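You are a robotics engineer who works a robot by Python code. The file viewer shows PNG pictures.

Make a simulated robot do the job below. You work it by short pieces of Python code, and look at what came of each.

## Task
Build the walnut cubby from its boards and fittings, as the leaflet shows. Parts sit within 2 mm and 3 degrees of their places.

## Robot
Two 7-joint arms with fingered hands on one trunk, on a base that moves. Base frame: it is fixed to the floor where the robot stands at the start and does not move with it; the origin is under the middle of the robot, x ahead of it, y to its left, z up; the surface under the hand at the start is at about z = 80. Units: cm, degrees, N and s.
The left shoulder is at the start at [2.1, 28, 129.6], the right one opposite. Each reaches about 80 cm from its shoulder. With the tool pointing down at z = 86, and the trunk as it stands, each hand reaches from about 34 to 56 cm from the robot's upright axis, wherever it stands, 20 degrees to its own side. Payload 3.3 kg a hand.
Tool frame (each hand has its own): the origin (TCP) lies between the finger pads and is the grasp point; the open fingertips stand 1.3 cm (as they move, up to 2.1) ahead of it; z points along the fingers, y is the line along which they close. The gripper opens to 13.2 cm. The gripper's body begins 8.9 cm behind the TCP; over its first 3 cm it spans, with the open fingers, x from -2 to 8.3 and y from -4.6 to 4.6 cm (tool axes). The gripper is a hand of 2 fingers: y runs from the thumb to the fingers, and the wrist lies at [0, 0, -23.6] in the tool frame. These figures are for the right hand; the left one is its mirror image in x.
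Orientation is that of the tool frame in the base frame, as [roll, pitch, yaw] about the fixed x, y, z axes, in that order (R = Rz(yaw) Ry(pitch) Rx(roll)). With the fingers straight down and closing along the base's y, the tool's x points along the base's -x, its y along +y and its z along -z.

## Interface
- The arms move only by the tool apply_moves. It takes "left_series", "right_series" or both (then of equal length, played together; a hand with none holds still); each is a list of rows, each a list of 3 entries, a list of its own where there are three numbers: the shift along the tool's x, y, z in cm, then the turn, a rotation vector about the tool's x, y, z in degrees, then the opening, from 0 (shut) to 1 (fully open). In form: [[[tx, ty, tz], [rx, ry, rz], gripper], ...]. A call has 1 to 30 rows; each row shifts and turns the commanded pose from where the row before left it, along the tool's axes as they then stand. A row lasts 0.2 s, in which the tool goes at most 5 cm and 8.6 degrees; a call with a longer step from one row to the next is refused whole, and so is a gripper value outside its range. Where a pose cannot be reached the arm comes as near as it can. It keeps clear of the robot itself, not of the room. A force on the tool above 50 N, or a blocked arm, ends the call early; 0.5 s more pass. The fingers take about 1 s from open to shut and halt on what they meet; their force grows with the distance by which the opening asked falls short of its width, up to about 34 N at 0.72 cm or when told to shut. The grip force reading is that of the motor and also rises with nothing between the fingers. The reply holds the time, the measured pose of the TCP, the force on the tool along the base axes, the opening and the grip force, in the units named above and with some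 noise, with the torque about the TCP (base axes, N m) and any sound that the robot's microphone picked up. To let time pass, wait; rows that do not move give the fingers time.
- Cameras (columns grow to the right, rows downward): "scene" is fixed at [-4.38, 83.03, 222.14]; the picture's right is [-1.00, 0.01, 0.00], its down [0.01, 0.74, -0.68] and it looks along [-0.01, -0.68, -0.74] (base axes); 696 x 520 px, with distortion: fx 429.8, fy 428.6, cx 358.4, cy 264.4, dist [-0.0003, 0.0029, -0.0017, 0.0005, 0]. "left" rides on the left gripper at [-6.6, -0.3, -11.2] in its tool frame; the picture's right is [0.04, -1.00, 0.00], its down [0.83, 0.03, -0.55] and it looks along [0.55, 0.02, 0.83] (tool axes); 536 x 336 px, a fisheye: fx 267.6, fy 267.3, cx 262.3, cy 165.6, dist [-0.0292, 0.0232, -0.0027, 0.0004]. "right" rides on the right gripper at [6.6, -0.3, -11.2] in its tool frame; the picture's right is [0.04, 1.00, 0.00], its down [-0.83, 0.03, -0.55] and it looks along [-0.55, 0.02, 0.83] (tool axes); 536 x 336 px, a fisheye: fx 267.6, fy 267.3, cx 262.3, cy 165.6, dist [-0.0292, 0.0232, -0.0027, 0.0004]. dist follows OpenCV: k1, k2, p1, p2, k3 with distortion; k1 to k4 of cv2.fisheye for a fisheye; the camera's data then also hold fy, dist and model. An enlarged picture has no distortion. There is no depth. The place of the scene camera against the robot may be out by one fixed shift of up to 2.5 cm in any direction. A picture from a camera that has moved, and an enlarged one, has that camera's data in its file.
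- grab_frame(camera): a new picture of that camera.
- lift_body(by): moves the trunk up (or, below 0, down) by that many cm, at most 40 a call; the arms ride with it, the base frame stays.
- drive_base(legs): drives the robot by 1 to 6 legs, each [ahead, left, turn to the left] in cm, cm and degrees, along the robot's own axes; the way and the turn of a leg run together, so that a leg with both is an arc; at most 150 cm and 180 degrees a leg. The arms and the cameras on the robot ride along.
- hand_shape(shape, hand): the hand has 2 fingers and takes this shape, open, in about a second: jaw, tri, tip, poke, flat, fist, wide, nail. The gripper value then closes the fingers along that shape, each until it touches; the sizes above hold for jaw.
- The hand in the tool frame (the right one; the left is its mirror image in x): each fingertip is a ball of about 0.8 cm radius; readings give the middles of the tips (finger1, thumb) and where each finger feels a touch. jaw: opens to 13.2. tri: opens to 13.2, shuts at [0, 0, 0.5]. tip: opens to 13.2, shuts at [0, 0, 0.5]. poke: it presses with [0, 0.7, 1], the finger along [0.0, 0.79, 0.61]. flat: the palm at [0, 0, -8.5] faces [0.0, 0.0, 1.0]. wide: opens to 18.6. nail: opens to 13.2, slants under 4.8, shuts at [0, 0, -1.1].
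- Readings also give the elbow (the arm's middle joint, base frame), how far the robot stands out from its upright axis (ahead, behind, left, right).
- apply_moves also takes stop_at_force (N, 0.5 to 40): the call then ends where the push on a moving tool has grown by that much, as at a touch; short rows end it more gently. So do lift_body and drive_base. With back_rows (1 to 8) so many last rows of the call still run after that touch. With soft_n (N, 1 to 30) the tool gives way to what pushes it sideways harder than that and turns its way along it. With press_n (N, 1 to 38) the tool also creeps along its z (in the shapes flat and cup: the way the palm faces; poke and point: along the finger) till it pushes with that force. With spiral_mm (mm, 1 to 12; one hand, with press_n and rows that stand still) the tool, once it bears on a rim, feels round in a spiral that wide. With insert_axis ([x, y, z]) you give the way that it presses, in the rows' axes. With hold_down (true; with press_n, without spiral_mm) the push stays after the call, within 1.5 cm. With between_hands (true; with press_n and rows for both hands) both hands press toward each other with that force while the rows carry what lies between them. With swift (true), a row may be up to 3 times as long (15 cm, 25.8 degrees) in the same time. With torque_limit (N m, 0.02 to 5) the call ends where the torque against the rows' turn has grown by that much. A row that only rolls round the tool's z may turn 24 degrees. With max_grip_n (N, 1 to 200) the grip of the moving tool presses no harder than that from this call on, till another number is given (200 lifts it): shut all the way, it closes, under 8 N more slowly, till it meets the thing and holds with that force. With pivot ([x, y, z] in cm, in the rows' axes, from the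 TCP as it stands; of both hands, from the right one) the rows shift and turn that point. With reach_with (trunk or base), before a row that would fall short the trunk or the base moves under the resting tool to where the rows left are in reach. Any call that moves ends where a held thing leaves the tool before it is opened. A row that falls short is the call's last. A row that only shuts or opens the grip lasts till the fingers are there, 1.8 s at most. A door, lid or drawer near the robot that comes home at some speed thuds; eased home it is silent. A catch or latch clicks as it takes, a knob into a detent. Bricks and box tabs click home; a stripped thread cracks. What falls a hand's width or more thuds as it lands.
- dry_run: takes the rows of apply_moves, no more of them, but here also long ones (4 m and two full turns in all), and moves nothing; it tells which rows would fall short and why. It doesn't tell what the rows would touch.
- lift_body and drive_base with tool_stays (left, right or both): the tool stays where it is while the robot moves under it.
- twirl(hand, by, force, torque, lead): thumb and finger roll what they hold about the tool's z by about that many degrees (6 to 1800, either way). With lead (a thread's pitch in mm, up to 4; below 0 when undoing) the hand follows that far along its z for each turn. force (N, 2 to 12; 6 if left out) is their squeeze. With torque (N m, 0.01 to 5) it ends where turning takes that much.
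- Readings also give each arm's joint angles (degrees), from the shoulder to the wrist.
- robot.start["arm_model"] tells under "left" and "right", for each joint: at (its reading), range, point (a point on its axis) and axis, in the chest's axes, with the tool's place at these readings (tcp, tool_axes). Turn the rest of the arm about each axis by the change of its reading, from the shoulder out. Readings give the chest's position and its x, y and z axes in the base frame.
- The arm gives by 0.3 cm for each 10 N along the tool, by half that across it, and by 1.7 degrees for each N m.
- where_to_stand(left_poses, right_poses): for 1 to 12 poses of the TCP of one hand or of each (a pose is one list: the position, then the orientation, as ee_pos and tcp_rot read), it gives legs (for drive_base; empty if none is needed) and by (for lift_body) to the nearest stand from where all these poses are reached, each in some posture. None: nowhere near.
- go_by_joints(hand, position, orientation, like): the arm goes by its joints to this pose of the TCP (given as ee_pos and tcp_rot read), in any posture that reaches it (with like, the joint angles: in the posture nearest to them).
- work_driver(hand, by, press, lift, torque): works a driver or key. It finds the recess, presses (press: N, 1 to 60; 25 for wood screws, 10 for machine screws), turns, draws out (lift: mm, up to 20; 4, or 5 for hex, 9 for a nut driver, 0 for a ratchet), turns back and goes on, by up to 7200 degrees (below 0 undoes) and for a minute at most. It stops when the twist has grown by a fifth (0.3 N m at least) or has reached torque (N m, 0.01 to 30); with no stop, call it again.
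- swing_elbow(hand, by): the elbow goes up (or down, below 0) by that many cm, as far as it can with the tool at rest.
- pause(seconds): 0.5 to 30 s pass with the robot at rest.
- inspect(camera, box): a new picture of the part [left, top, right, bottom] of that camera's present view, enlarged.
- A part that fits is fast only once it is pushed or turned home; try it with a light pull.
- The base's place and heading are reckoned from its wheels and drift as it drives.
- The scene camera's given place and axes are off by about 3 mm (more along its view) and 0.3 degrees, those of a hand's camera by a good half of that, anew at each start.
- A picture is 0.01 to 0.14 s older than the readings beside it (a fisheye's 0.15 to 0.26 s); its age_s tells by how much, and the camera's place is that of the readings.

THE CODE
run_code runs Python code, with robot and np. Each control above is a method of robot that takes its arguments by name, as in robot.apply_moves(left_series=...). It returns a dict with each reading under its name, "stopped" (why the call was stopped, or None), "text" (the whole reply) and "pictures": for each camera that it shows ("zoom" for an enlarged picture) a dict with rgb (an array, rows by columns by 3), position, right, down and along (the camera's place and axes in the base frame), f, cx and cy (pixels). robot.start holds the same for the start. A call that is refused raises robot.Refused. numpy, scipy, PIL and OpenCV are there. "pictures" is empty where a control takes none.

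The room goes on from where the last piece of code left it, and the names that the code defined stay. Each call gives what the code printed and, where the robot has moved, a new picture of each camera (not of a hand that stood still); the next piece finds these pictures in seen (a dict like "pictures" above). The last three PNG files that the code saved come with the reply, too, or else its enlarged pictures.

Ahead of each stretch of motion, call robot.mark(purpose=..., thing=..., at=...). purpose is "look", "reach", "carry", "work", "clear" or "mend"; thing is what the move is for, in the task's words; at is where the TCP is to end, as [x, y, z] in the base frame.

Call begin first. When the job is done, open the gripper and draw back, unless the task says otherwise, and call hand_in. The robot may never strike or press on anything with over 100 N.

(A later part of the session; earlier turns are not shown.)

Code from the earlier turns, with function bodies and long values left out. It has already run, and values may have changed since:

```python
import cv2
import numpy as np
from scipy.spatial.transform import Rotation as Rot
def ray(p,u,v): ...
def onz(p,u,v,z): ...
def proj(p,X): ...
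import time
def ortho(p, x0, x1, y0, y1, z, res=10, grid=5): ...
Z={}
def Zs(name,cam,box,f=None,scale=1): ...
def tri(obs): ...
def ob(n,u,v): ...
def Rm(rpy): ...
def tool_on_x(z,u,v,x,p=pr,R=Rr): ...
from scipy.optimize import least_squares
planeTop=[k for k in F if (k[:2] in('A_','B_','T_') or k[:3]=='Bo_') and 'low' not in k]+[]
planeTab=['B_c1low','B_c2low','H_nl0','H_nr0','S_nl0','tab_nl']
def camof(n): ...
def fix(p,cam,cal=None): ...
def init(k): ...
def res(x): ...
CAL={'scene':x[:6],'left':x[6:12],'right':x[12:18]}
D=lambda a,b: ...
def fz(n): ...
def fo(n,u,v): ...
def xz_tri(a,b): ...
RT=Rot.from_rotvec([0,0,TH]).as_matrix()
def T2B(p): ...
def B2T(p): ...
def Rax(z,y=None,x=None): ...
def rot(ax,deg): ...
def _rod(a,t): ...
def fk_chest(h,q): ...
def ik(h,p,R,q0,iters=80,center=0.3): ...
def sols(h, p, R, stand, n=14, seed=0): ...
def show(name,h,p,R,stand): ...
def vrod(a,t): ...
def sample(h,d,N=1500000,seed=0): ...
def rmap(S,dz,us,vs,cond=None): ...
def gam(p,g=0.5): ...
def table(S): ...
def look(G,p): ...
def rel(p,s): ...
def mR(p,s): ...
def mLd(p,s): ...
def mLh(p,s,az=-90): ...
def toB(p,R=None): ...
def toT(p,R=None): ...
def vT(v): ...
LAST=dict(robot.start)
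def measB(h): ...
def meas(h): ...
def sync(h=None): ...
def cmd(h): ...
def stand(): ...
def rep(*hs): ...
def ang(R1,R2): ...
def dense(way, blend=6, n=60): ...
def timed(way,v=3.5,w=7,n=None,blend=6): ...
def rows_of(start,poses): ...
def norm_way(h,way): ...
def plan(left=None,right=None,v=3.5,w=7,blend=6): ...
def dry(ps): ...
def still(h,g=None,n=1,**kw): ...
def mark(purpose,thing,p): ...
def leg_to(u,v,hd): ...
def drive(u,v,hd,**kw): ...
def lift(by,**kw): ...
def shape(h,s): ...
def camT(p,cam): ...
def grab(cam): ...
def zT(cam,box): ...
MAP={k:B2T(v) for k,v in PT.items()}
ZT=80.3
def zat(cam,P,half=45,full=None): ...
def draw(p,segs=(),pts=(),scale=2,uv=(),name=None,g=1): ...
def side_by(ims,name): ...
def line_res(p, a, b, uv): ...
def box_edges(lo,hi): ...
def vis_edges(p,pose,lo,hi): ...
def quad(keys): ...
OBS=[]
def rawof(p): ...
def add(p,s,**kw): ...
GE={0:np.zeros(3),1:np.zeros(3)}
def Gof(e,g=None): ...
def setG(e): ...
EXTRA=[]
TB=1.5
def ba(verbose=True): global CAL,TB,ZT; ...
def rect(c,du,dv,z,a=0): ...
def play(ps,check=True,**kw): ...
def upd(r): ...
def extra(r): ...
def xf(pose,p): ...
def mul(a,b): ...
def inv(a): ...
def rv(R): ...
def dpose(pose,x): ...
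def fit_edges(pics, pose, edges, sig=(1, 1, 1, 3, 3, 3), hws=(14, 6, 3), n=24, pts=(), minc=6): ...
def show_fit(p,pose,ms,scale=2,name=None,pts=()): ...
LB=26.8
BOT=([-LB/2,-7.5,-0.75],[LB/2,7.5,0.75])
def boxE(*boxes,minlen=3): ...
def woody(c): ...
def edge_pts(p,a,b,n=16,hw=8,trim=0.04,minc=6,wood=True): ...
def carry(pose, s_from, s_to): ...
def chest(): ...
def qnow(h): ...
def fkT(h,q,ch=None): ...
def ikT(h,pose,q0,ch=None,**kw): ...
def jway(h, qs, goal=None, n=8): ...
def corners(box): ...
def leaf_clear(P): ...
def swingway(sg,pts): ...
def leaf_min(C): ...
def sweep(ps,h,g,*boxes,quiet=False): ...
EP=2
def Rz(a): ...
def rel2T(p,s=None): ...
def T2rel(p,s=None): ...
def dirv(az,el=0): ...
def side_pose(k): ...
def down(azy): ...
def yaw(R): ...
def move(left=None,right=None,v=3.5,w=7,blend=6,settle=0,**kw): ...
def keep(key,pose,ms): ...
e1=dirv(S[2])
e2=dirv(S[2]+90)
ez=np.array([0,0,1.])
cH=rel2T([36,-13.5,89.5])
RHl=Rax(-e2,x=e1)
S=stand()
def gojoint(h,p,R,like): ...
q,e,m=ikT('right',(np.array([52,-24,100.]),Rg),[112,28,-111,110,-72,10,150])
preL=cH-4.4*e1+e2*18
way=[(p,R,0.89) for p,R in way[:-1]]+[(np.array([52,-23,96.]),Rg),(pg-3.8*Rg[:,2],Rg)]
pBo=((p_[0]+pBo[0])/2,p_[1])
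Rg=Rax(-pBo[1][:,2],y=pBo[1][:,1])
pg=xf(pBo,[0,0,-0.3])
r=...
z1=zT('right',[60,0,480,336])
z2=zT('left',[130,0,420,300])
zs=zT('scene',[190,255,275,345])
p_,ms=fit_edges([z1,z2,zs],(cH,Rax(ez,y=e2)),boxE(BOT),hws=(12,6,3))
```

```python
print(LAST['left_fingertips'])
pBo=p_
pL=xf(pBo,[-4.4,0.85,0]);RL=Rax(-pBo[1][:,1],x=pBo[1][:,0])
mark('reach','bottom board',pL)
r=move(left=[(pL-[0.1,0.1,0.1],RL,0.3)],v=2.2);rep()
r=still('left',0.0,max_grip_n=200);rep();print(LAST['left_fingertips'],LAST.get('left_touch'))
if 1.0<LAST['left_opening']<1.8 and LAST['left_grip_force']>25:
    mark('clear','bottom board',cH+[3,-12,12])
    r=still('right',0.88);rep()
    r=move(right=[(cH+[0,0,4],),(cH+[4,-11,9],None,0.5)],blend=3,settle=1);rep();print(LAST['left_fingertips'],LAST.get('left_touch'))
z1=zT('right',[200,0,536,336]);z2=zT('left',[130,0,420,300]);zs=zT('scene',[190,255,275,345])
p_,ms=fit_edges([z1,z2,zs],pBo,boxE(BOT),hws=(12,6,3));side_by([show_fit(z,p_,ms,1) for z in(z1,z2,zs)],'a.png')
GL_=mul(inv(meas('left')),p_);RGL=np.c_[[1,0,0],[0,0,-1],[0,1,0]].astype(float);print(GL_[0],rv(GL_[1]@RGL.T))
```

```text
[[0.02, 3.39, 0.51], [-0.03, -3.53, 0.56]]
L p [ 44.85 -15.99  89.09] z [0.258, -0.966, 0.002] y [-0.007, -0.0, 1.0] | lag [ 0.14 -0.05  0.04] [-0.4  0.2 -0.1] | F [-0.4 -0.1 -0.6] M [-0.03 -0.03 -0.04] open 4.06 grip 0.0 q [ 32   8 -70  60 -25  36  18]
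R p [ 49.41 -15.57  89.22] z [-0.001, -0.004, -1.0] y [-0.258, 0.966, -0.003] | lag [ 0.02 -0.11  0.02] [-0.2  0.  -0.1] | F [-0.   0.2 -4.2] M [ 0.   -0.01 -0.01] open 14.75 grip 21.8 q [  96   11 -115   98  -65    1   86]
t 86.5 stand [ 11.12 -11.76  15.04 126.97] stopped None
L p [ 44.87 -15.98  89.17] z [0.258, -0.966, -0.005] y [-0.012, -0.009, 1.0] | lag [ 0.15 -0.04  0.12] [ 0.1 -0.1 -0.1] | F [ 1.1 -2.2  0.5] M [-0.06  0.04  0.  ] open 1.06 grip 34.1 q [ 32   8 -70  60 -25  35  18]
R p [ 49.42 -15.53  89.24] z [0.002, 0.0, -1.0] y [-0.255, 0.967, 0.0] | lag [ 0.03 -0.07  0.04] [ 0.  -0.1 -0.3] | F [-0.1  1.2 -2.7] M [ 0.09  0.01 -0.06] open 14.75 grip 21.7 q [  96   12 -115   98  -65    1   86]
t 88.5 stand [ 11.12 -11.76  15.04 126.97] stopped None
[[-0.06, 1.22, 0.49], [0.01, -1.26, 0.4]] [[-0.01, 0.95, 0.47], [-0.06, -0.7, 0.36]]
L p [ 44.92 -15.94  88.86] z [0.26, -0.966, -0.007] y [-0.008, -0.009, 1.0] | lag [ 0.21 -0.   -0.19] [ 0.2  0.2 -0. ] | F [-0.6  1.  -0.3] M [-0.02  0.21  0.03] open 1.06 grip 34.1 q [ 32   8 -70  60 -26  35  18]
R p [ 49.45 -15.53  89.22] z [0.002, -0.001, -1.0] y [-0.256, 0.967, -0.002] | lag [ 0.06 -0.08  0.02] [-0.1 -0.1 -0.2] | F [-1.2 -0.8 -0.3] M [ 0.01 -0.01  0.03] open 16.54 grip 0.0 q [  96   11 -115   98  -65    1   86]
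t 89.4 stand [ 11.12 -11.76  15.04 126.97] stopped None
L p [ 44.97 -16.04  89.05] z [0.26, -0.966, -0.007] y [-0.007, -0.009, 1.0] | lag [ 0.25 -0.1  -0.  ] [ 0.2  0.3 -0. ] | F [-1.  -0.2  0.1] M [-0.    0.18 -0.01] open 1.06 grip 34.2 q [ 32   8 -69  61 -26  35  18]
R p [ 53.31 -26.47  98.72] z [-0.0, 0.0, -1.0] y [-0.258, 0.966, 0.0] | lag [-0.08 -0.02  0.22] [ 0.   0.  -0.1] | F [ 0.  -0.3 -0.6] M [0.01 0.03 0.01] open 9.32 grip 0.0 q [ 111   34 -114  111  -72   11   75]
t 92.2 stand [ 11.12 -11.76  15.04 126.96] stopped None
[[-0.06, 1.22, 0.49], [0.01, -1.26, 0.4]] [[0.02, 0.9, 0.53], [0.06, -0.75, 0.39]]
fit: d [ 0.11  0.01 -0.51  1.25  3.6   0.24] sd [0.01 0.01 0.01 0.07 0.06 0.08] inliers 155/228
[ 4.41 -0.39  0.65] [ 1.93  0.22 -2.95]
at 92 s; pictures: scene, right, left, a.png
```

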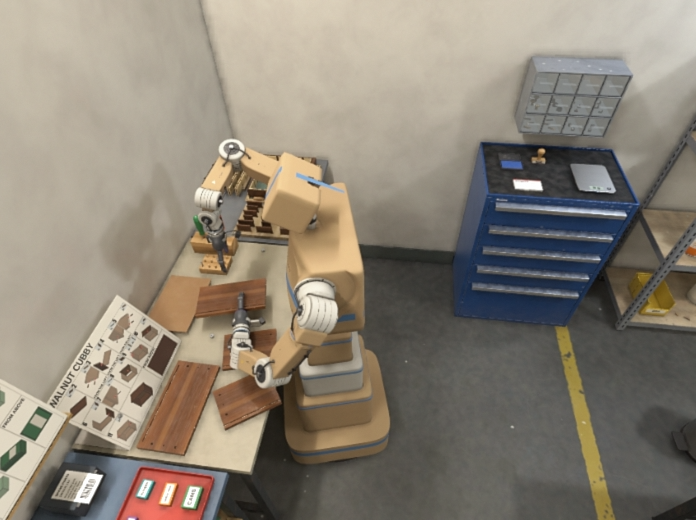

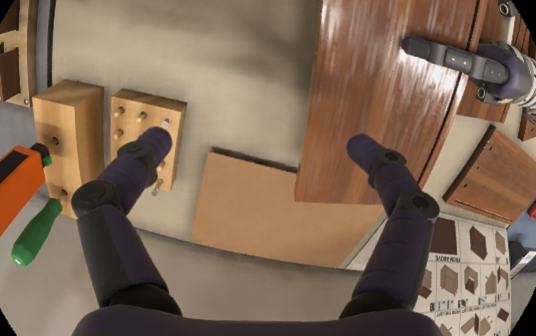

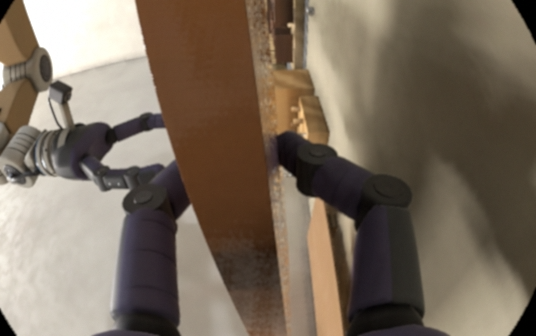

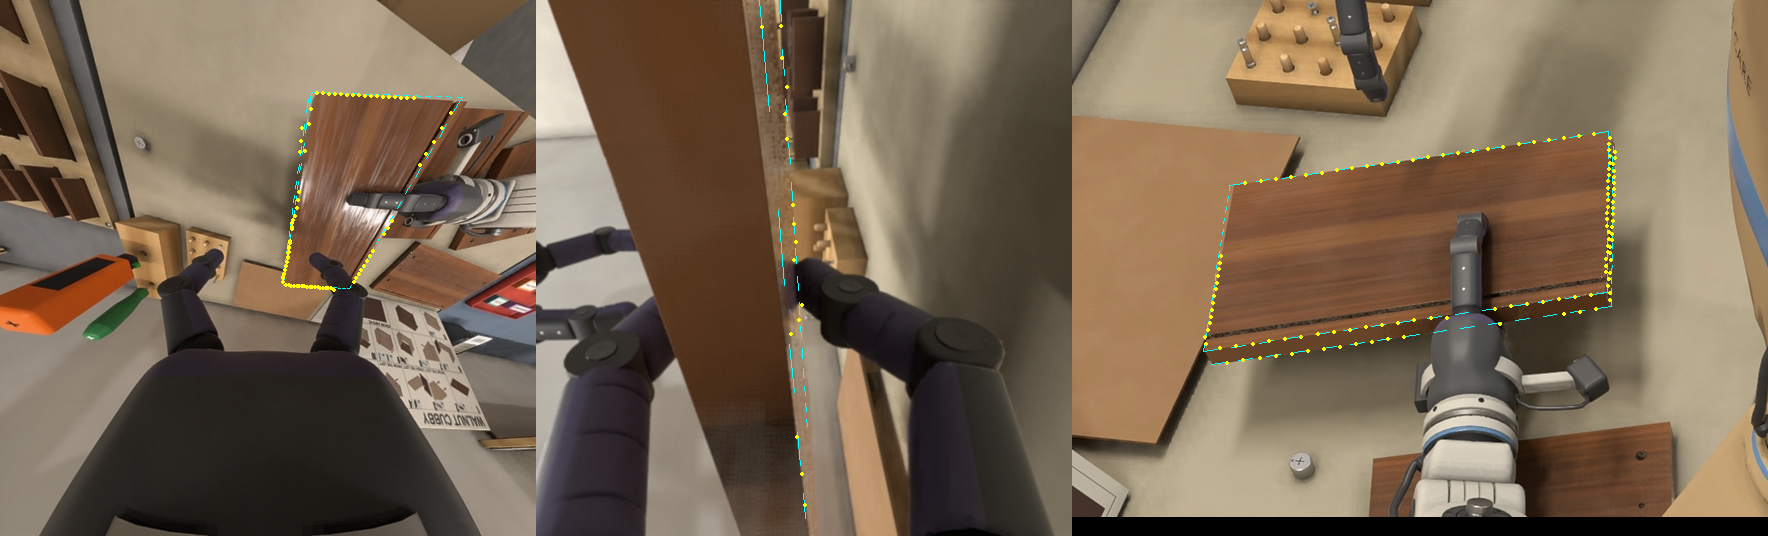

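```python
mark('reach','dowel',MAP['d01'])
move(right=[([59,-37,94],down(135),0.25)],v=4)
S=stand();Wa=rel2T([33,-13,0]);RLa=Rax(-e2,x=-ez);RLb=Rax(-e2,x=ez)
pa=Wa+e2*0.6+ez*(80+17.8+1.2)
mark('carry','bottom board',pa-1.2*ez)
def RLr(a): return Rax(-e2,x=e1)@rot([0,0,1],-a+1e-9)     # a=0 inner face up, 90 left end up, -90 left end down
print(np.round(RLr(90)-RLa,2))
p0,_=cmd('left')
ps=plan(left=[((p0+pa)/2+[0,0,2],RLr(30)),(pa+[0,0,1],RLr(65)),(pa,RLr(90))],v=2.5,w=6,blend=5);sweep(ps,'left',GL_,BOT)
play(ps);shape('right','tip');rep();print(LAST['left_fingertips'],LAST.get('left_touch'))
z1=zT('right',[330,0,536,250]);z2=zT('left',[130,0,420,300]);zs=zT('scene',[200,255,290,345])
p_,ms=fit_edges([z1,zs],mul(meas('left'),GL_),boxE(BOT),hws=(12,6,3));side_by([show_fit(z,p_,ms,1) for z in(z1,z2,zs)],'a.png')
GL_=mul(inv(meas('left')),p_);print(GL_[0],rv(GL_[1]@RGL.T))
```

```text
[[0. 0. 0.]
 [0. 0. 0.]
 [0. 0. 0.]]
sweep lo [ 34.26 -26.18  81.15] hi [ 64.09  -4.6  108.62] leaf 99.0
L p [ 46.3  -15.19  99.16] z [0.265, -0.964, -0.003] y [0.964, 0.265, 0.001] | lag [ 0.09 -0.01  0.16] [ 0.2 -0.   0.3] | F [ 0.9  0.4 -4.5] M [0.03 0.01 0.01] open 1.07 grip 33.8 q [ 24   6 -39  80 -52  12 106]
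R p [ 58.97 -37.04  94.2 ] z [-0.004, 0.001, -1.0] y [-0.708, 0.707, 0.003] | lag [-0.03 -0.04  0.2 ] [0.1 0.2 0. ] | F [-0.3 -0.2  0. ] M [ 0.02  0.01 -0.01] open 12.4 grip 0.0 q [ 109   45 -126   97  -66   10   20]
t 99.7 stand [ 11.12 -11.76  15.04 127.21] stopped None
[[-0.06, 1.22, 0.49], [0.01, -1.26, 0.4]] [[-0.01, 0.88, 0.46], [-0.07, -0.7, 0.44]]
fit: d [ 0.57 -0.19 -0.43  0.65 -1.03  0.26] sd [0.02 0.05 0.05 0.21 0.07 0.06] inliers 113/133
[4.84 0.11 0.98] [ 1.65  0.59 -1.79]
at 100 s; pictures: scene, right, left, a.png
```

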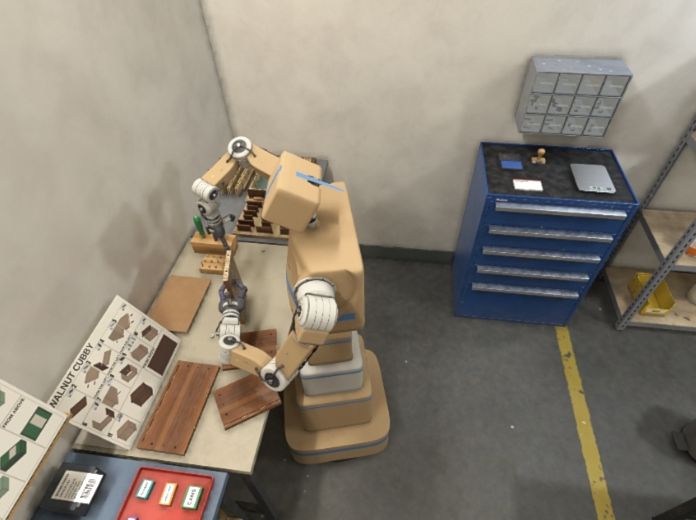

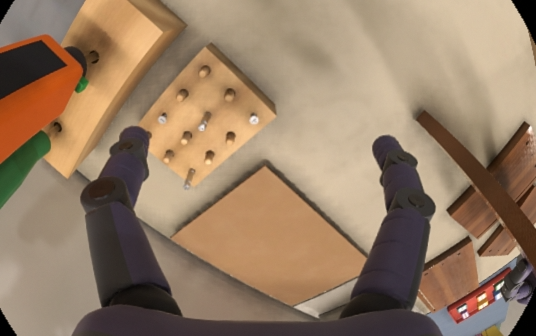

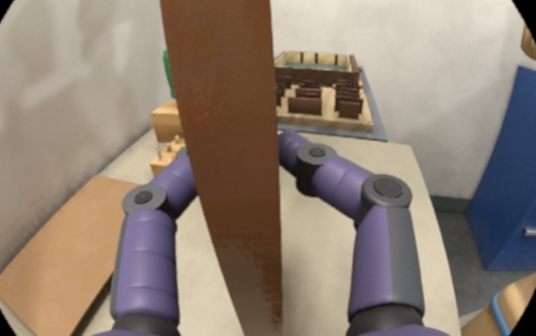

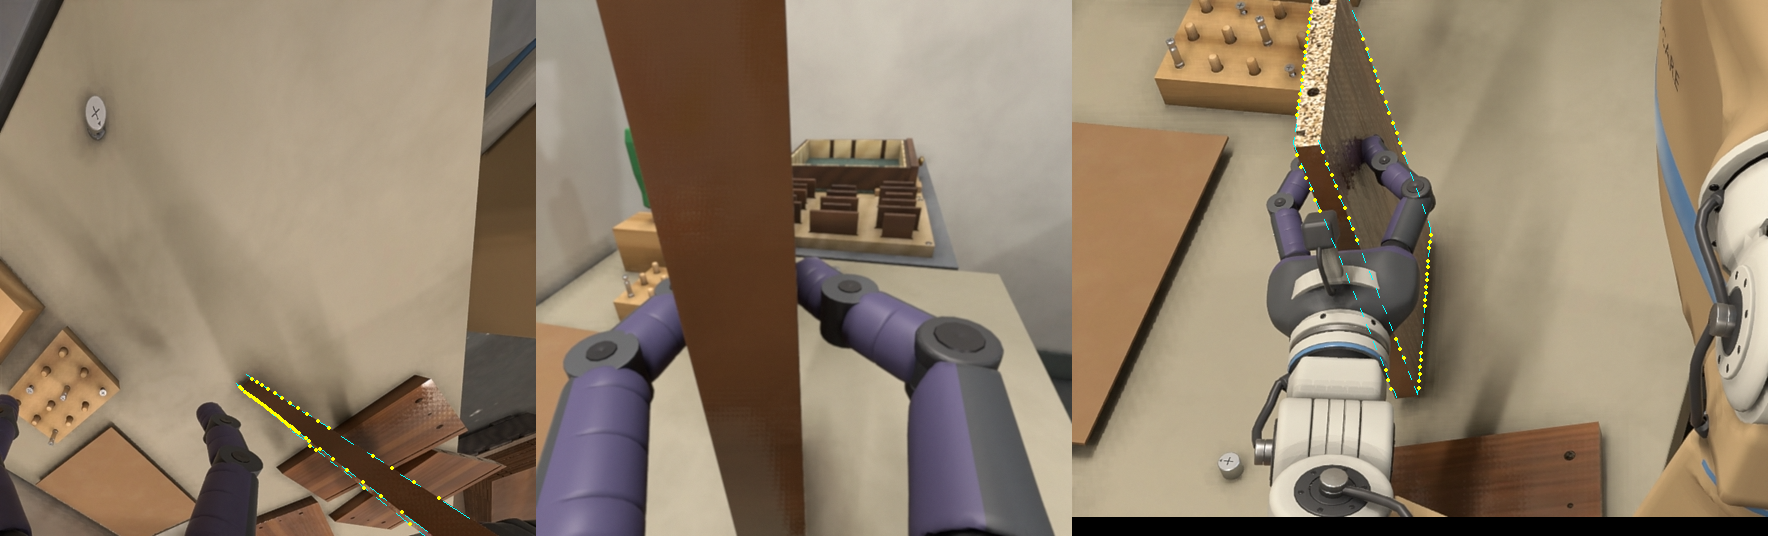

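```python
BACKE=[(np.array([-LB/2,7.5,s]),np.array([LB/2,7.5,s])) for s in(-0.75,0.75)]
def edge_pts_long(p,a,b,**kw): return edge_pts(p,a,b,**kw)
def EB(p,pose):
    if p['cam']=='left': return [(np.array([-9.,7.5,s]),np.array([-13.3,7.5,s])) for s in(-0.75,0.75)]+[(np.array([-11.,7.5,s]),np.array([-2.,7.5,s])) for s in(-0.75,0.75)]
    return boxE(BOT)(p,pose)
z2=zT('left',[60,0,480,336]);zs=zT('scene',[205,245,275,335])
g0=(np.array([4.4,0,0.7]),rot([0,0,1],-1.8)@RGL)
p_,ms=fit_edges([z2],mul(meas('left'),g0),EB,sig=(1,1,.05,3,3,3),hws=(40,14,6,3));g=mul(inv(meas('left')),p_);print('left only',g[0],rv(g[1]@RGL.T))
p_,ms=fit_edges([z1,z2,zs],p_,EB,hws=(10,6,3));side_by([show_fit(z,p_,ms,1) for z in(z1,z2,zs)],'a.png')
GL_=mul(inv(meas('left')),p_);print(GL_[0],rv(GL_[1]@RGL.T),p_)
```

```text
fit: d [ 0.13  0.05 -0.    0.02 -0.25 -0.16] sd [0.36 0.07 0.05 0.18 0.08 2.81] inliers 86/86
left only [4.4  0.14 0.68] [ 0.16 -0.05 -1.56]
fit: d [-0.15  0.03 -0.01  0.25  0.12 -1.01] sd [0.01 0.03 0.05 0.17 0.08 0.06] inliers 191/229
[4.41 0.   0.62] [ 1.16  0.24 -1.61] (array([ 46.46, -15.77,  94.75]), array([[-0.03, -0.24,  0.97],
       [ 0.  ,  0.97,  0.25],
       [-1.  ,  0.01, -0.03]]))
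at 100 s; pictures: a.png
```

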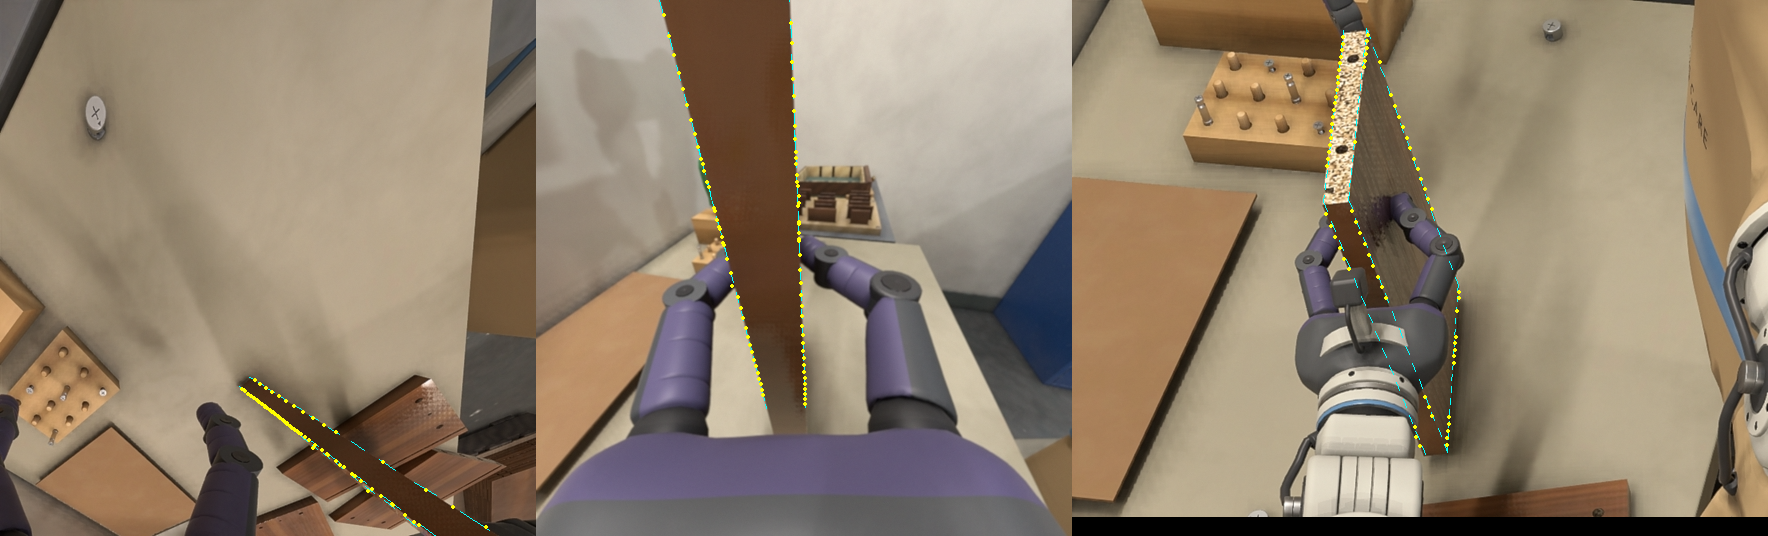

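```python
Rα=Rax(e1,y=e2);Rβ=Rax(-e1,y=e2)     # cubby axes: left end up / left end down
print(Rα[:,0],Rβ[:,0])
cW=p_[0]*[1,1,0]
hl=mul((cW+ez*93.75,Rα),inv(GL_))
d01=MAP['d01'].copy();print(d01)
move(left=[hl],right=[([d01[0],d01[1],88.3],down(135),0.15)],v=1.5)
r=move(left=[(hl[0]-ez*0.9,)],v=0.15,stop_at_force=5);still('left',n=2);rep()
print(LAST['right_fingertips'])
z1=zT('right',[190,60,340,210]);z3=zT('right',[120,60,420,336])
pts=[MAP[k] for k in('d00','d01','d10','d12','d21','d22','d30','d31','scr1','scr2','bolt1','bolt2')]
draw(z1,pts=pts,name='a.png');draw(z3,pts=pts,scale=1.5,name='b.png')
```

```text
[ 0.  0. -1.] [ 0. -0.  1.]
[ 61.42 -38.37  84.35]
>> stopped in row 7 (left hand): the force on the tool changed by as much as was asked; the commanded pose now lies on the row's line, as far along as the tool got
L p [ 46.26 -15.1   97.73] z [0.276, -0.961, 0.003] y [0.961, 0.276, 0.026] | lag [ 0. -0.  0.] [ 0. -0. -0.] | F [ 0.3  0.4 -2.3] M [ 0.02 -0.02  0.  ] open 1.07 grip 34.2 q [ 24   6 -40  78 -51  14 102]
R p [ 61.38 -38.39  88.44] z [-0.004, 0.001, -1.0] y [-0.708, 0.707, 0.003] | lag [-0.03 -0.01  0.14] [0.1 0.2 0. ] | F [-0.3 -0.  -0.1] M [ 0.   -0.02 -0.07] open 1.88 grip 0.1 q [  99   42 -128   85  -58    9   13]
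t 104.4 stand [ 11.12 -11.76  15.04 127.22] stopped None
[[0.03, 1.8, 0.49], [-0.07, -1.76, 0.48]]
at 104 s; pictures: scene, right, left, a.png, b.png
```

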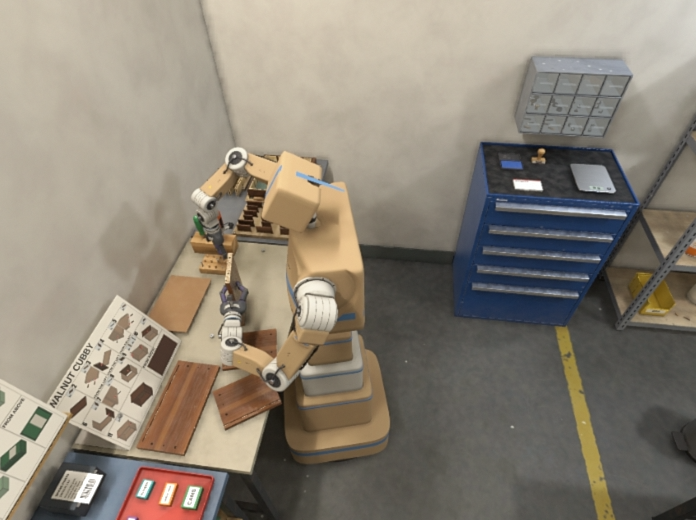

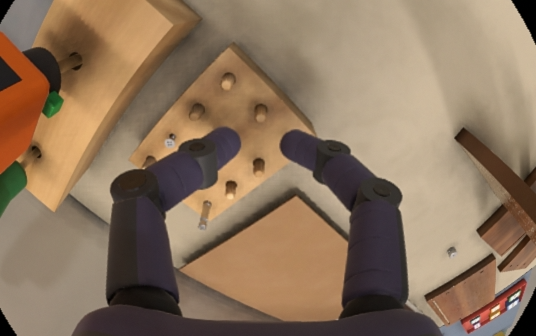

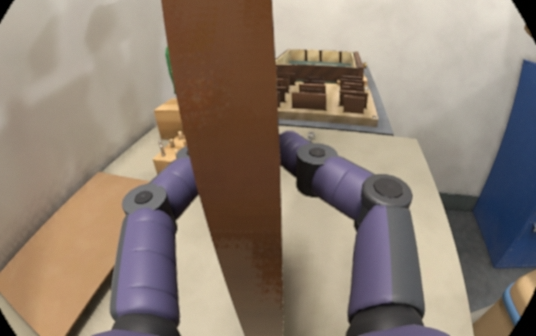

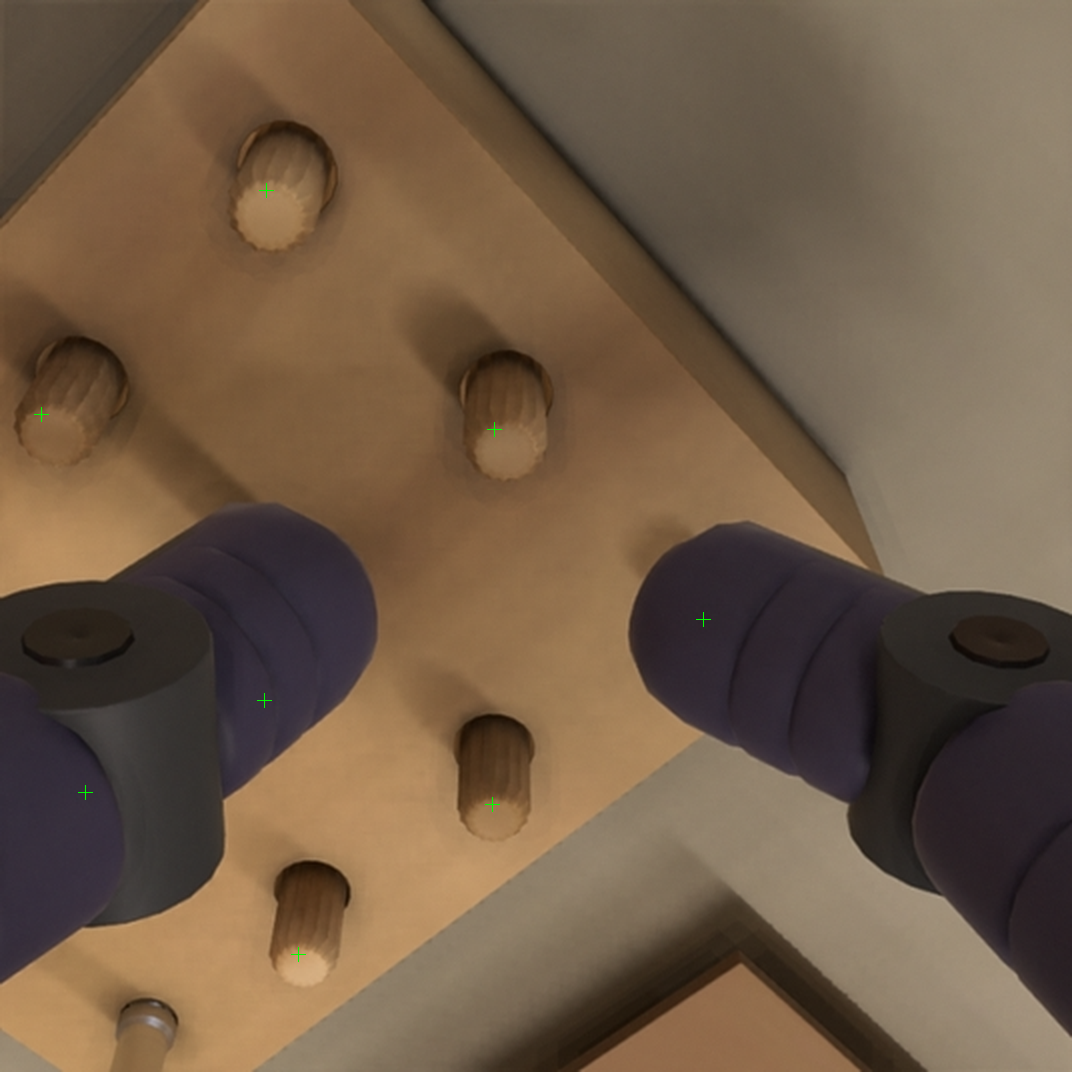

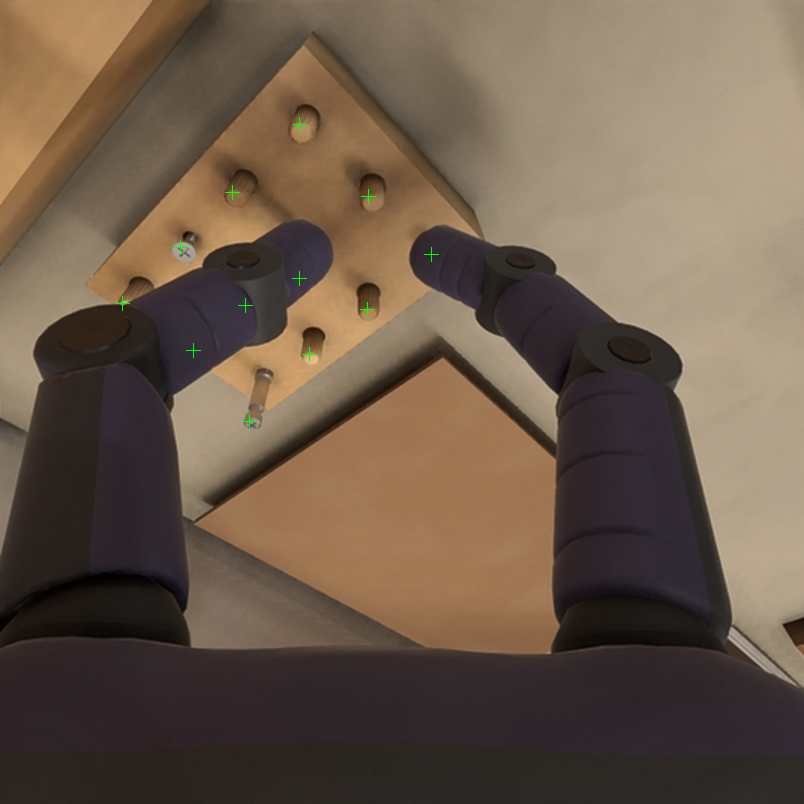

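```python
def ball_fit(p,C,axis_back,r=0.82,span=75):
    # outline of a fingertip ball: returns the picture point of its centre and its radius
    img=cv2.GaussianBlur(p['rgb'].astype(np.float32),(0,0),0.8);C=np.array(C,float)
    for hw in(0.3,0.15):
        d=C-p['position'];D=np.linalg.norm(d);d/=D;f=-np.array(axis_back,float);f-=d*(f@d);f/=np.linalg.norm(f);g=np.cross(d,f);P=[];UV=[]
        for a in np.radians(np.linspace(-span-15,span+15,41)):
            n=f*np.cos(a)+g*np.sin(a);s=np.arange(r-hw,r+hw,0.005);uv=proj(p,C+s[:,None]*n).astype(np.float32)-0.5
            pr=cv2.remap(img,uv[None,:,0],uv[None,:,1],cv2.INTER_LINEAR)[0];gr=np.linalg.norm(pr[6:]-pr[:-6],axis=1);i=np.argmax(gr)
            if gr[i]>6: P.append((s[i+3]*np.cos(a),s[i+3]*np.sin(a)));UV.append(uv[i+3]+0.5)
        P=np.array(P);x=least_squares(lambda x:np.r_[(np.hypot(P[:,0]-x[0],P[:,1]-x[1])-x[2])/0.015,(x[2]-0.82)/0.03],[0,0,r],loss='cauchy').x
        C=C+f*x[0]+g*x[1];r=x[2]
    return proj(p,C)[0],r,np.array(UV)
def tipobs(h,p,back=(0.7,-0.7),store=True):
    pose=meas(h);out=[]
    for t in LAST[h+'_fingertips']:
        C=xf(pose,t);uv,r,UV=ball_fit(p,C,pose[1]@np.array([0,np.sign(t[1])*back[0],back[1]]));out.append(UV)
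        print('tip',t,'seen at',tool_on_z(p,uv,t[2],pose),'r %.2f'%r)
        if store: TIPS.append((rawof(p),h,xf(measB(h),t),uv))
    return np.vstack(out)
def tool_on_z(p,uv,z,pose):
    o,d=ray(p,*uv);o=xf(inv(pose),o);d=pose[1].T@d;return o+d*(z-o[2])/d[2]
TIPS=[]
UV=tipobs('right',z1);draw(z1,uv=UV,pts=[xf(meas('right'),t) for t in LAST['right_fingertips']],scale=1.3,name='a.png')
Rr,pr=meas('right')[1],meas('right')[0]
print([tool_on_x(z3,u/1.5,v/1.5,x,pr,Rr) for u,v,x in[(242,259,.95),(96,333,1.05),(520,260,.95),(629,349,1.05)]])
```

```text
tip [0.03, 1.8, 0.49] seen at [-0.09  1.84  0.49] r 0.80
tip [-0.07, -1.76, 0.48] seen at [-0.14 -1.77  0.48] r 0.86
[array([ 0.95, -2.64, -1.74]), array([ 1.05, -4.41, -4.45]), array([ 0.95,  3.22, -1.4 ]), array([ 1.05,  4.29, -4.47])]
at 104 s; pictures: a.png
```

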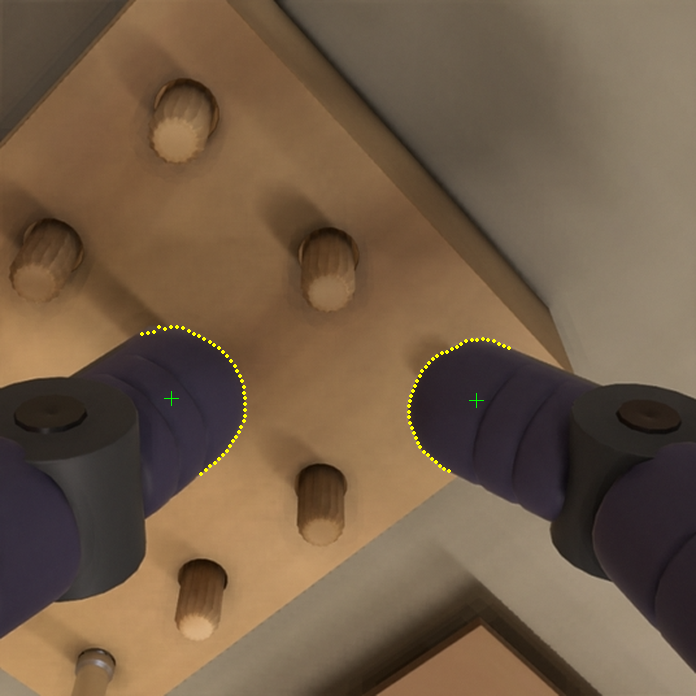

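```python
TIPS=[(raw,h,xf(measB(h),[0,t[1],t[2]]),uv) for (raw,h,_,uv),t in zip(TIPS,LAST['right_fingertips'])]
add(z1,2,d00=(271,221),d01=(507,455),d10=(55,437),d12=(495,822),d22=(302,969),h00=(287,175),h01=(506,393),h10=(82,384),h12=(495,749),h22=(312,891),h32=(147,1023),P_nr=(739,962))
add(z3,1.5,H_nr=(311,33),H_fr=(86,285),scr2=(184,251),bolt2=(252,424),P_fr=(194,522))
EP_=EP;EP=0
add(Z['rH']|{'cam':'right'},2,h00=(317,327),h01=(529,355),h10=(310,488),h12=(717,540),h22=(699,686),h32=(681,825));add(Z['sH']|{'cam':'scene'},1.5,h10=(696,291),h12=(598,502),h22=(457,491),h32=(317,481))
EP=EP_
for i,j in((0,0),(0,1),(1,0),(1,2),(2,2),(3,2)): MAP['h%d%d'%(i,j)]=np.array([61.3+3*i,-41.3+3*j,83.0])
def gridc(D,zt):
    r=[];hs=[k for k in D if k[0]=='h' and k[1:].isdigit()];o=D['h00']
    a=(D['h32']-D['h12'])[:2];a=a/np.linalg.norm(a);b=np.array([-a[1],a[0]])
    for k in hs: r+=list((D[k][:2]-o[:2]-3*int(k[1])*a-3*int(k[2])*b)/0.02)+[(D[k][2]-D['H_nl'][2])/0.02]
    r+=[(D[k][2]-D['H_nl'][2])/0.02 for k in('H_nr','H_fl','H_fr')]+[(D[k][2]-D['d01'][2])/0.02 for k in D if k[0]=='d' and k[1:].isdigit()]
    return r
EXTRA.append(gridc)
def ba(verbose=True):
    global CAL,ZT,TB
    from scipy.sparse import lil_matrix
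    nm=sorted({o[3] for o in OBS}); eps=sorted({o[2] for o in OBS if o[2]>0});groups={};views={}
    for o in OBS: groups.setdefault((o[1],o[2],tuple(o[0]['position']),tuple(o[0]['along']),o[0]['f'],o[0]['cx'],o[0]['cy']),[]).append(o)
    gl=[]
    for k,g in groups.items():
        vi=None if k[0]=='scene' else views.setdefault(k[:2]+tuple(np.round(k[2],0)),len(views))
        raw=g[0][0];M=np.array([raw['right'],raw['down'],raw['along']],float).T;U,_,Vt=np.linalg.svd(M)
        gl.append((raw,k[0],k[1],[nm.index(o[3]) for o in g],np.array([o[4:6] for o in g]),vi,U@Vt))
    n0=20+3*len(eps);n1=n0+6*len(views)
    def pr(raw,M,c,P):
        q=(P-raw['position']-M@c[:3])@M;w=np.radians(c[3:6]);q=q-np.cross(w,q);return q[:,:2]/q[:,2:]*raw['f']+[raw['cx'],raw['cy']]
    tp=[(raw,h,P,uv,np.array([raw['right'],raw['down'],raw['along']],float).T) for raw,h,P,uv in TIPS]
    def res(x):
        cal={'scene':x[:6],'left':x[6:12],'right':x[12:18]};zt,th=x[18:20];X=x[n1:].reshape(-1,3);r=[];XB=X@RT.T
        Gs={e:Gof(e,x[20+3*i:23+3*i]) for i,e in enumerate(eps)}
        for raw,cam,e,idx,uv,vi,M in gl:
            P=XB[idx];c=cal[cam]
            if vi is not None:
                c=c+x[n0+6*vi:n0+6*vi+6]
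                if e>0:P=P@Gs[e][0].T+Gs[e][1]
            r.append(((pr(raw,M,c,P)-uv)/(0.8 if vi is None else np.hypot(0.6,raw['f']*0.0006))).ravel())
        for raw,h,P,uv,M in tp: r.append((pr(raw,M,cal[h],P[None])[0]-uv)/(raw['f']*0.04/13.4))
        D=dict(zip(nm,X));c=[]
        for k in nm:
            if k in planeTop:c.append((D[k][2]-zt-th)/0.01)
            if k in planeTab:c.append((D[k][2]-zt)/0.02)
        c.append((D['cam1'][2]-zt-1.2)/0.1);c.append((th-1.5)/0.05)
        for a,b,L in[('A_c1','A_c2',15),('B_c1','B_c2',15),('A_c2','A_c3',20),('B_c2','B_c3',20),('Bo_nr','Bo_fr',15),('Bo_nl','Bo_fl',15),('T_c2','T_c3',32)]: c.append((np.linalg.norm(D[a]-D[b])-L)/0.04)
        for f in EXTRA:c+=list(f(D,zt))
        c+=list(x[:3]/1.5)+list(x[3:6]/0.3)+list(x[6:9]/0.15)+list(x[9:12]/0.17)+list(x[12:15]/0.15)+list(x[15:18]/0.17)+list(x[20:n0]/2)+list(x[n0:n1]/np.tile([.05,.05,.05,.07,.07,.07],len(views)))
        return np.concatenate(r+[np.array(c)])
    x0=np.r_[CAL['scene'],CAL['left'],CAL['right'],ZT,TB,np.concatenate([GE[e] for e in eps]),np.zeros(n1-n0),np.concatenate([MAP[k] for k in nm])]
    s=least_squares(res,x0,loss='soft_l1',max_nfev=15);x=s.x
    CAL={'scene':x[:6],'left':x[6:12],'right':x[12:18]};ZT,TB=x[18:20]
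    for i,e in enumerate(eps):GE[e]=x[20+3*i:23+3*i]
    MAP.update(zip(nm,x[n1:].reshape(-1,3)));setG(EP)
    sd=np.sqrt(np.diag(np.linalg.pinv(s.jac.T@s.jac)))
    if verbose:
        print('rms',np.sqrt(np.mean(s.fun**2)).round(2),'CAL',CAL,'ZT',round(ZT,2),round(TB,2),'G',GE);print('sd',sd[:n0]);print('views',np.abs(x[n0:n1].reshape(-1,6)).max(0))
        i=0
        for raw,cam,e,idx,uv,vi,M in gl:
            for j in idx:
                if np.abs(s.fun[i:i+2]).max()>3:print('  big',cam,e,nm[j],s.fun[i:i+2])
                i+=2
        print('tips',s.fun[i:i+2*len(tp)])
t0=time.time();ba();print(time.time()-t0)
for k in('d00','d01','d10','d12','h00','h01','h32','scr1','scr2','bolt1','bolt2','H_nl'):print(k,MAP[k])
def recam(p): return camT(p['raw']|{'rgb':p['rgb']},p['cam'])
z1=recam(z1);print('d01 on its ray',onz(z1,507/2,455/2,MAP['d01'][2]),onz(z1,506/2,393/2,MAP['h01'][2]));rep('right')
```

```text
rms 0.9 CAL {'scene': array([-1.89,  0.84, -1.4 ,  0.13, -0.06,  0.4 ]), 'left': array([ 0.07, -0.32,  0.31, -0.09,  0.07,  0.03]), 'right': array([ 0.04, -0.01, -0.02, -0.16,  0.03,  0.21])} ZT 80.05 1.52 G {0: array([0., 0., 0.]), 1: array([ 0.32, -0.44, -0.11]), 2: array([ 0.36, -0.26,  0.13])}
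sd [0.31 0.3  0.24 0.09 0.11 0.1  0.05 0.08 0.06 0.09 0.08 0.1  0.04 0.04 0.08 0.09 0.08 0.09 0.05 0.04 0.09 0.1  0.1  0.1  0.11 0.1 ]
views [0.06 0.04 0.07 0.08 0.1  0.1 ]
  big left 1 A_c4 [-3.72  0.16]
  big right 1 Bo_nr [-4.2   2.24]
  big left 2 cam2 [-2.51  4.26]
  big right 2 H_nr [-5.49 12.84]
tips [-0.33  0.23  1.3  -0.69]
11.134849548339844
d00 [ 61.28 -41.42  84.44]
d01 [ 61.26 -38.43  84.44]
d10 [ 64.23 -41.42  84.45]
d12 [ 64.22 -35.4   84.45]
h00 [ 61.26 -41.45  83.08]
h01 [ 61.24 -38.46  83.07]
h32 [ 70.24 -35.39  83.08]
scr1 [ 61.26 -35.35  83.94]
scr2 [ 67.29 -41.33  83.91]
bolt1 [ 64.23 -38.41  85.9 ]
bolt2 [ 70.23 -35.41  85.86]
H_nl [ 59.73 -33.97  83.08]
d01 on its ray [ 61.29 -38.37  84.44] [ 61.25 -38.42  83.07]
R p [ 61.24 -38.52  88.44] z [-0.004, 0.001, -1.0] y [-0.709, 0.706, 0.003] | lag [-0.03 -0.01  0.14] [0.1 0.2 0. ] | F [-0.3 -0.  -0.1] M [ 0.   -0.02 -0.07] open 1.88 grip 0.1 q [  99   42 -128   85  -58    9   13]
t 104.4 stand [ 10.94 -11.96  15.12 127.22] stopped None
at 104 s; pictures: none, as the robot has not moved
```

```python
OBS[:]=[o for o in OBS if not(o[2]==2 and o[3]=='H_nr' and o[4]<210 and o[5]<25)]
def lag(h): 
    (p,R),(pc,Rc)=meas(h),cmd(h); return p-pc,R@Rc.T
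def comp(h,p,R=None,k=1.0):
    dp,dR=lag(h); R=cmd(h)[1] if R is None else Rot.from_rotvec(-k*Rot.from_matrix(dR).as_rotvec()).as_matrix()@R; return (np.array(p,float)-k*dp,R)
pd=np.array([61.28,-38.40,84.5]);mark('reach','dowel',pd)
r=move(right=[comp('right',pd,down(135))+(0.125,)],v=1.0,settle=1);rep('right')
z1=zT('right',[205,90,320,205]);print('dowel in tool',xf(inv(meas('right')),MAP['d01']));im1=draw(z1,pts=[pd],scale=1)
r=still('right',0.0,max_grip_n=15);rep('right');print(LAST['right_fingertips'],LAST.get('right_touch'))
mark('carry','dowel',[48.4,-20.6,110])
r=move(right=[(cmd('right')[0]+ez*2,),(cmd('right')[0]+ez*5,)],v=1.0,settle=1);rep('right');print(LAST['right_fingertips'],LAST.get('right_touch'))
z1=zT('right',[205,80,320,195]);z2=zT('left',[110,100,230,220])
side_by([im1,draw(z1,scale=1),draw(z2,scale=1)],'a.png')
```

```text
R p [ 61.26 -38.48  84.52] z [-0.002, 0.002, -1.0] y [-0.709, 0.706, 0.003] | lag [-0.05 -0.1   0.16] [0.2 0.4 0.2] | F [-0.2 -0.   2.5] M [-0.02  0.03 -0.01] open 1.69 grip 0.1 q [  93   40 -128   80  -54    8   11]
t 106.2 stand [ 10.94 -11.96  15.12 127.29] stopped None
dowel in tool [-0.04  0.04  0.08]
R p [ 61.33 -38.41  84.64] z [-0.002, 0.002, -1.0] y [-0.709, 0.706, 0.003] | lag [ 0.01 -0.03  0.28] [0.2 0.4 0.2] | F [ 1.4 -2.   4.7] M [-0.06 -0.03  0.01] open 0.33 grip 7.6 q [  93   40 -128   80  -54    8   11]
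t 107.2 stand [ 10.94 -11.96  15.12 127.29] stopped None
[[0.0, 1.22, 0.64], [-0.03, -0.96, 0.51]] [[-0.02, 0.58, 0.79], [-0.09, -1.04, 1.35]]
R p [ 61.32 -38.28  89.29] z [-0.004, 0.004, -1.0] y [-0.709, 0.706, 0.005] | lag [ 0.    0.1  -0.07] [0.3 0.4 0.2] | F [0.1 0.1 0. ] M [0.02 0.02 0.  ] open 0.44 grip 15.4 q [ 100   43 -126   85  -61    9   12]
t 109.2 stand [ 10.94 -11.96  15.12 127.29] stopped None
[[0.0, 0.95, 0.5], [-0.09, -0.92, 0.36]] [[-0.03, 0.49, 0.48], [-0.04, -0.33, 0.47]]
at 109 s; pictures: scene, right, a.png
```

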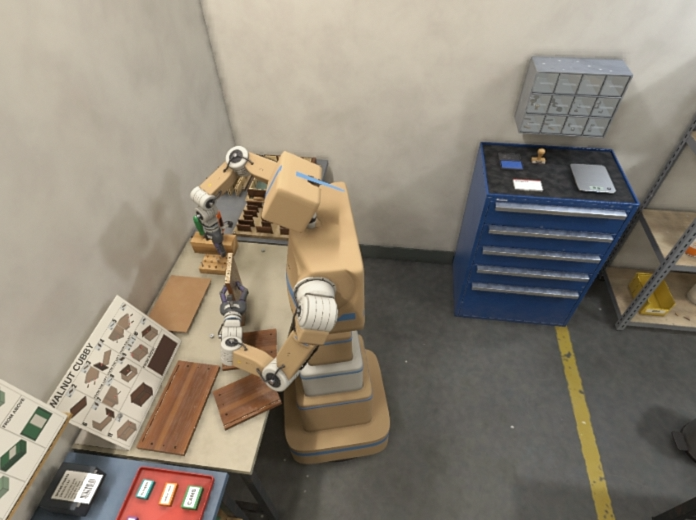

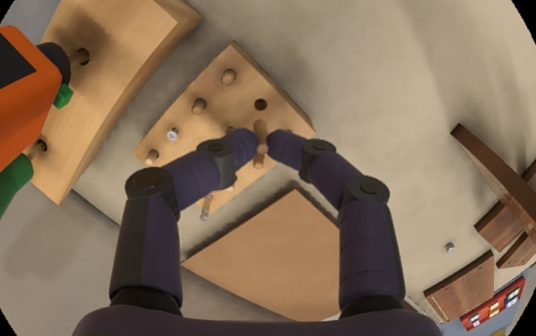

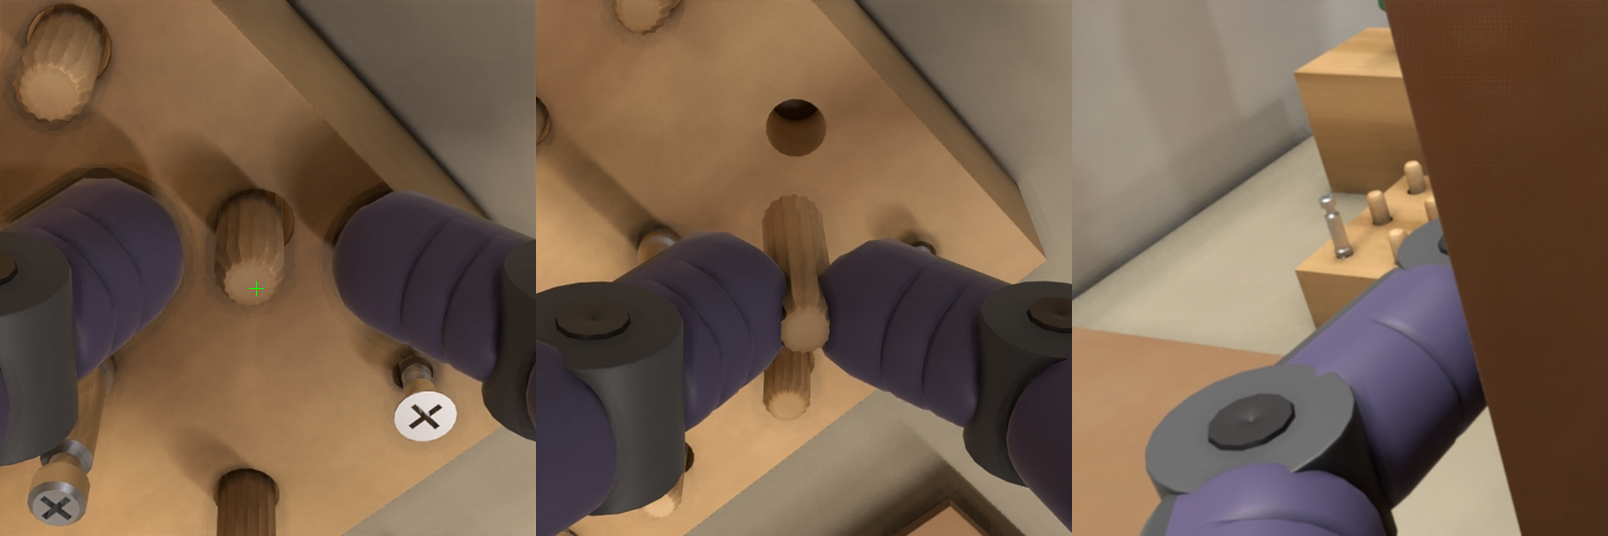

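```python
pBo=mul(meas('left'),GL_)
zs=zat('scene',[xf(pBo,[-13.4,y,0]) for y in(-7.5,7.5)],6);z2=zT('left',[60,0,480,336])
pBo,ms=fit_edges([z2,zs],pBo,EB,sig=(.3,.3,.05,1,1,2),hws=(10,6,3));print(pBo)
HB=[np.array([-LB/2,3,0]),np.array([-LB/2,-5,0])]
show_fit(zs,pBo,ms,1.3,'b.png',pts=HB+[[-13.4,-1,0]])
h=xf(pBo,HB[0]);print(h);Rd=down(S[2]+90)
mark('carry','dowel',h+ez*2)
r=move(right=[([59,-33,100],down(128)),(h+[3,-6,7],down(110)),(h+ez*4.0,Rd)],settle=2);rep()
z1=zT('right',[205,70,320,185]);z2=zT('left',[130,0,400,30])
side_by([draw(z1,pts=[h,xf(meas('right'),[0,0,0]),xf(meas('right'),[0,0,3])],scale=1.4),draw(z2,pts=[h,xf(meas('right'),[0,0,3])],scale=1.4)],'a.png')
```

```text
fit: d [-0.05 -0.05  0.5  -0.17 -0.16  0.27] sd [0.02 0.03 0.05 0.18 0.1  0.03] inliers 107/124
(array([ 46.34, -15.87,  93.83]), array([[ 0.  , -0.26,  0.97],
       [-0.  ,  0.97,  0.26],
       [-1.  , -0.  ,  0.  ]]))
[ 45.53 -12.94 107.22]
L p [ 46.12 -15.05  97.73] z [0.276, -0.961, 0.004] y [0.961, 0.276, 0.026] | lag [0.03 0.2  0.  ] [-0.1 -0.  -0.1] | F [-0.2 -0.5 -2.4] M [ 0.05 -0.02  0.  ] open 1.06 grip 33.5 q [ 24   6 -40  78 -51  14 102]
R p [ 45.5  -13.11 111.26] z [-0.004, 0.001, -1.0] y [-0.266, 0.964, 0.002] | lag [-0.03 -0.17  0.04] [0.  0.2 0.4] | F [-0.3  0.4 -0.5] M [-0.03 -0.02  0.03] open 0.43 grip 14.6 q [ 132    9 -109  107  -66   35   99]
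t 113.3 stand [ 10.94 -11.96  15.12 127.37] stopped None
at 113 s; pictures: scene, right, b.png, a.png
```

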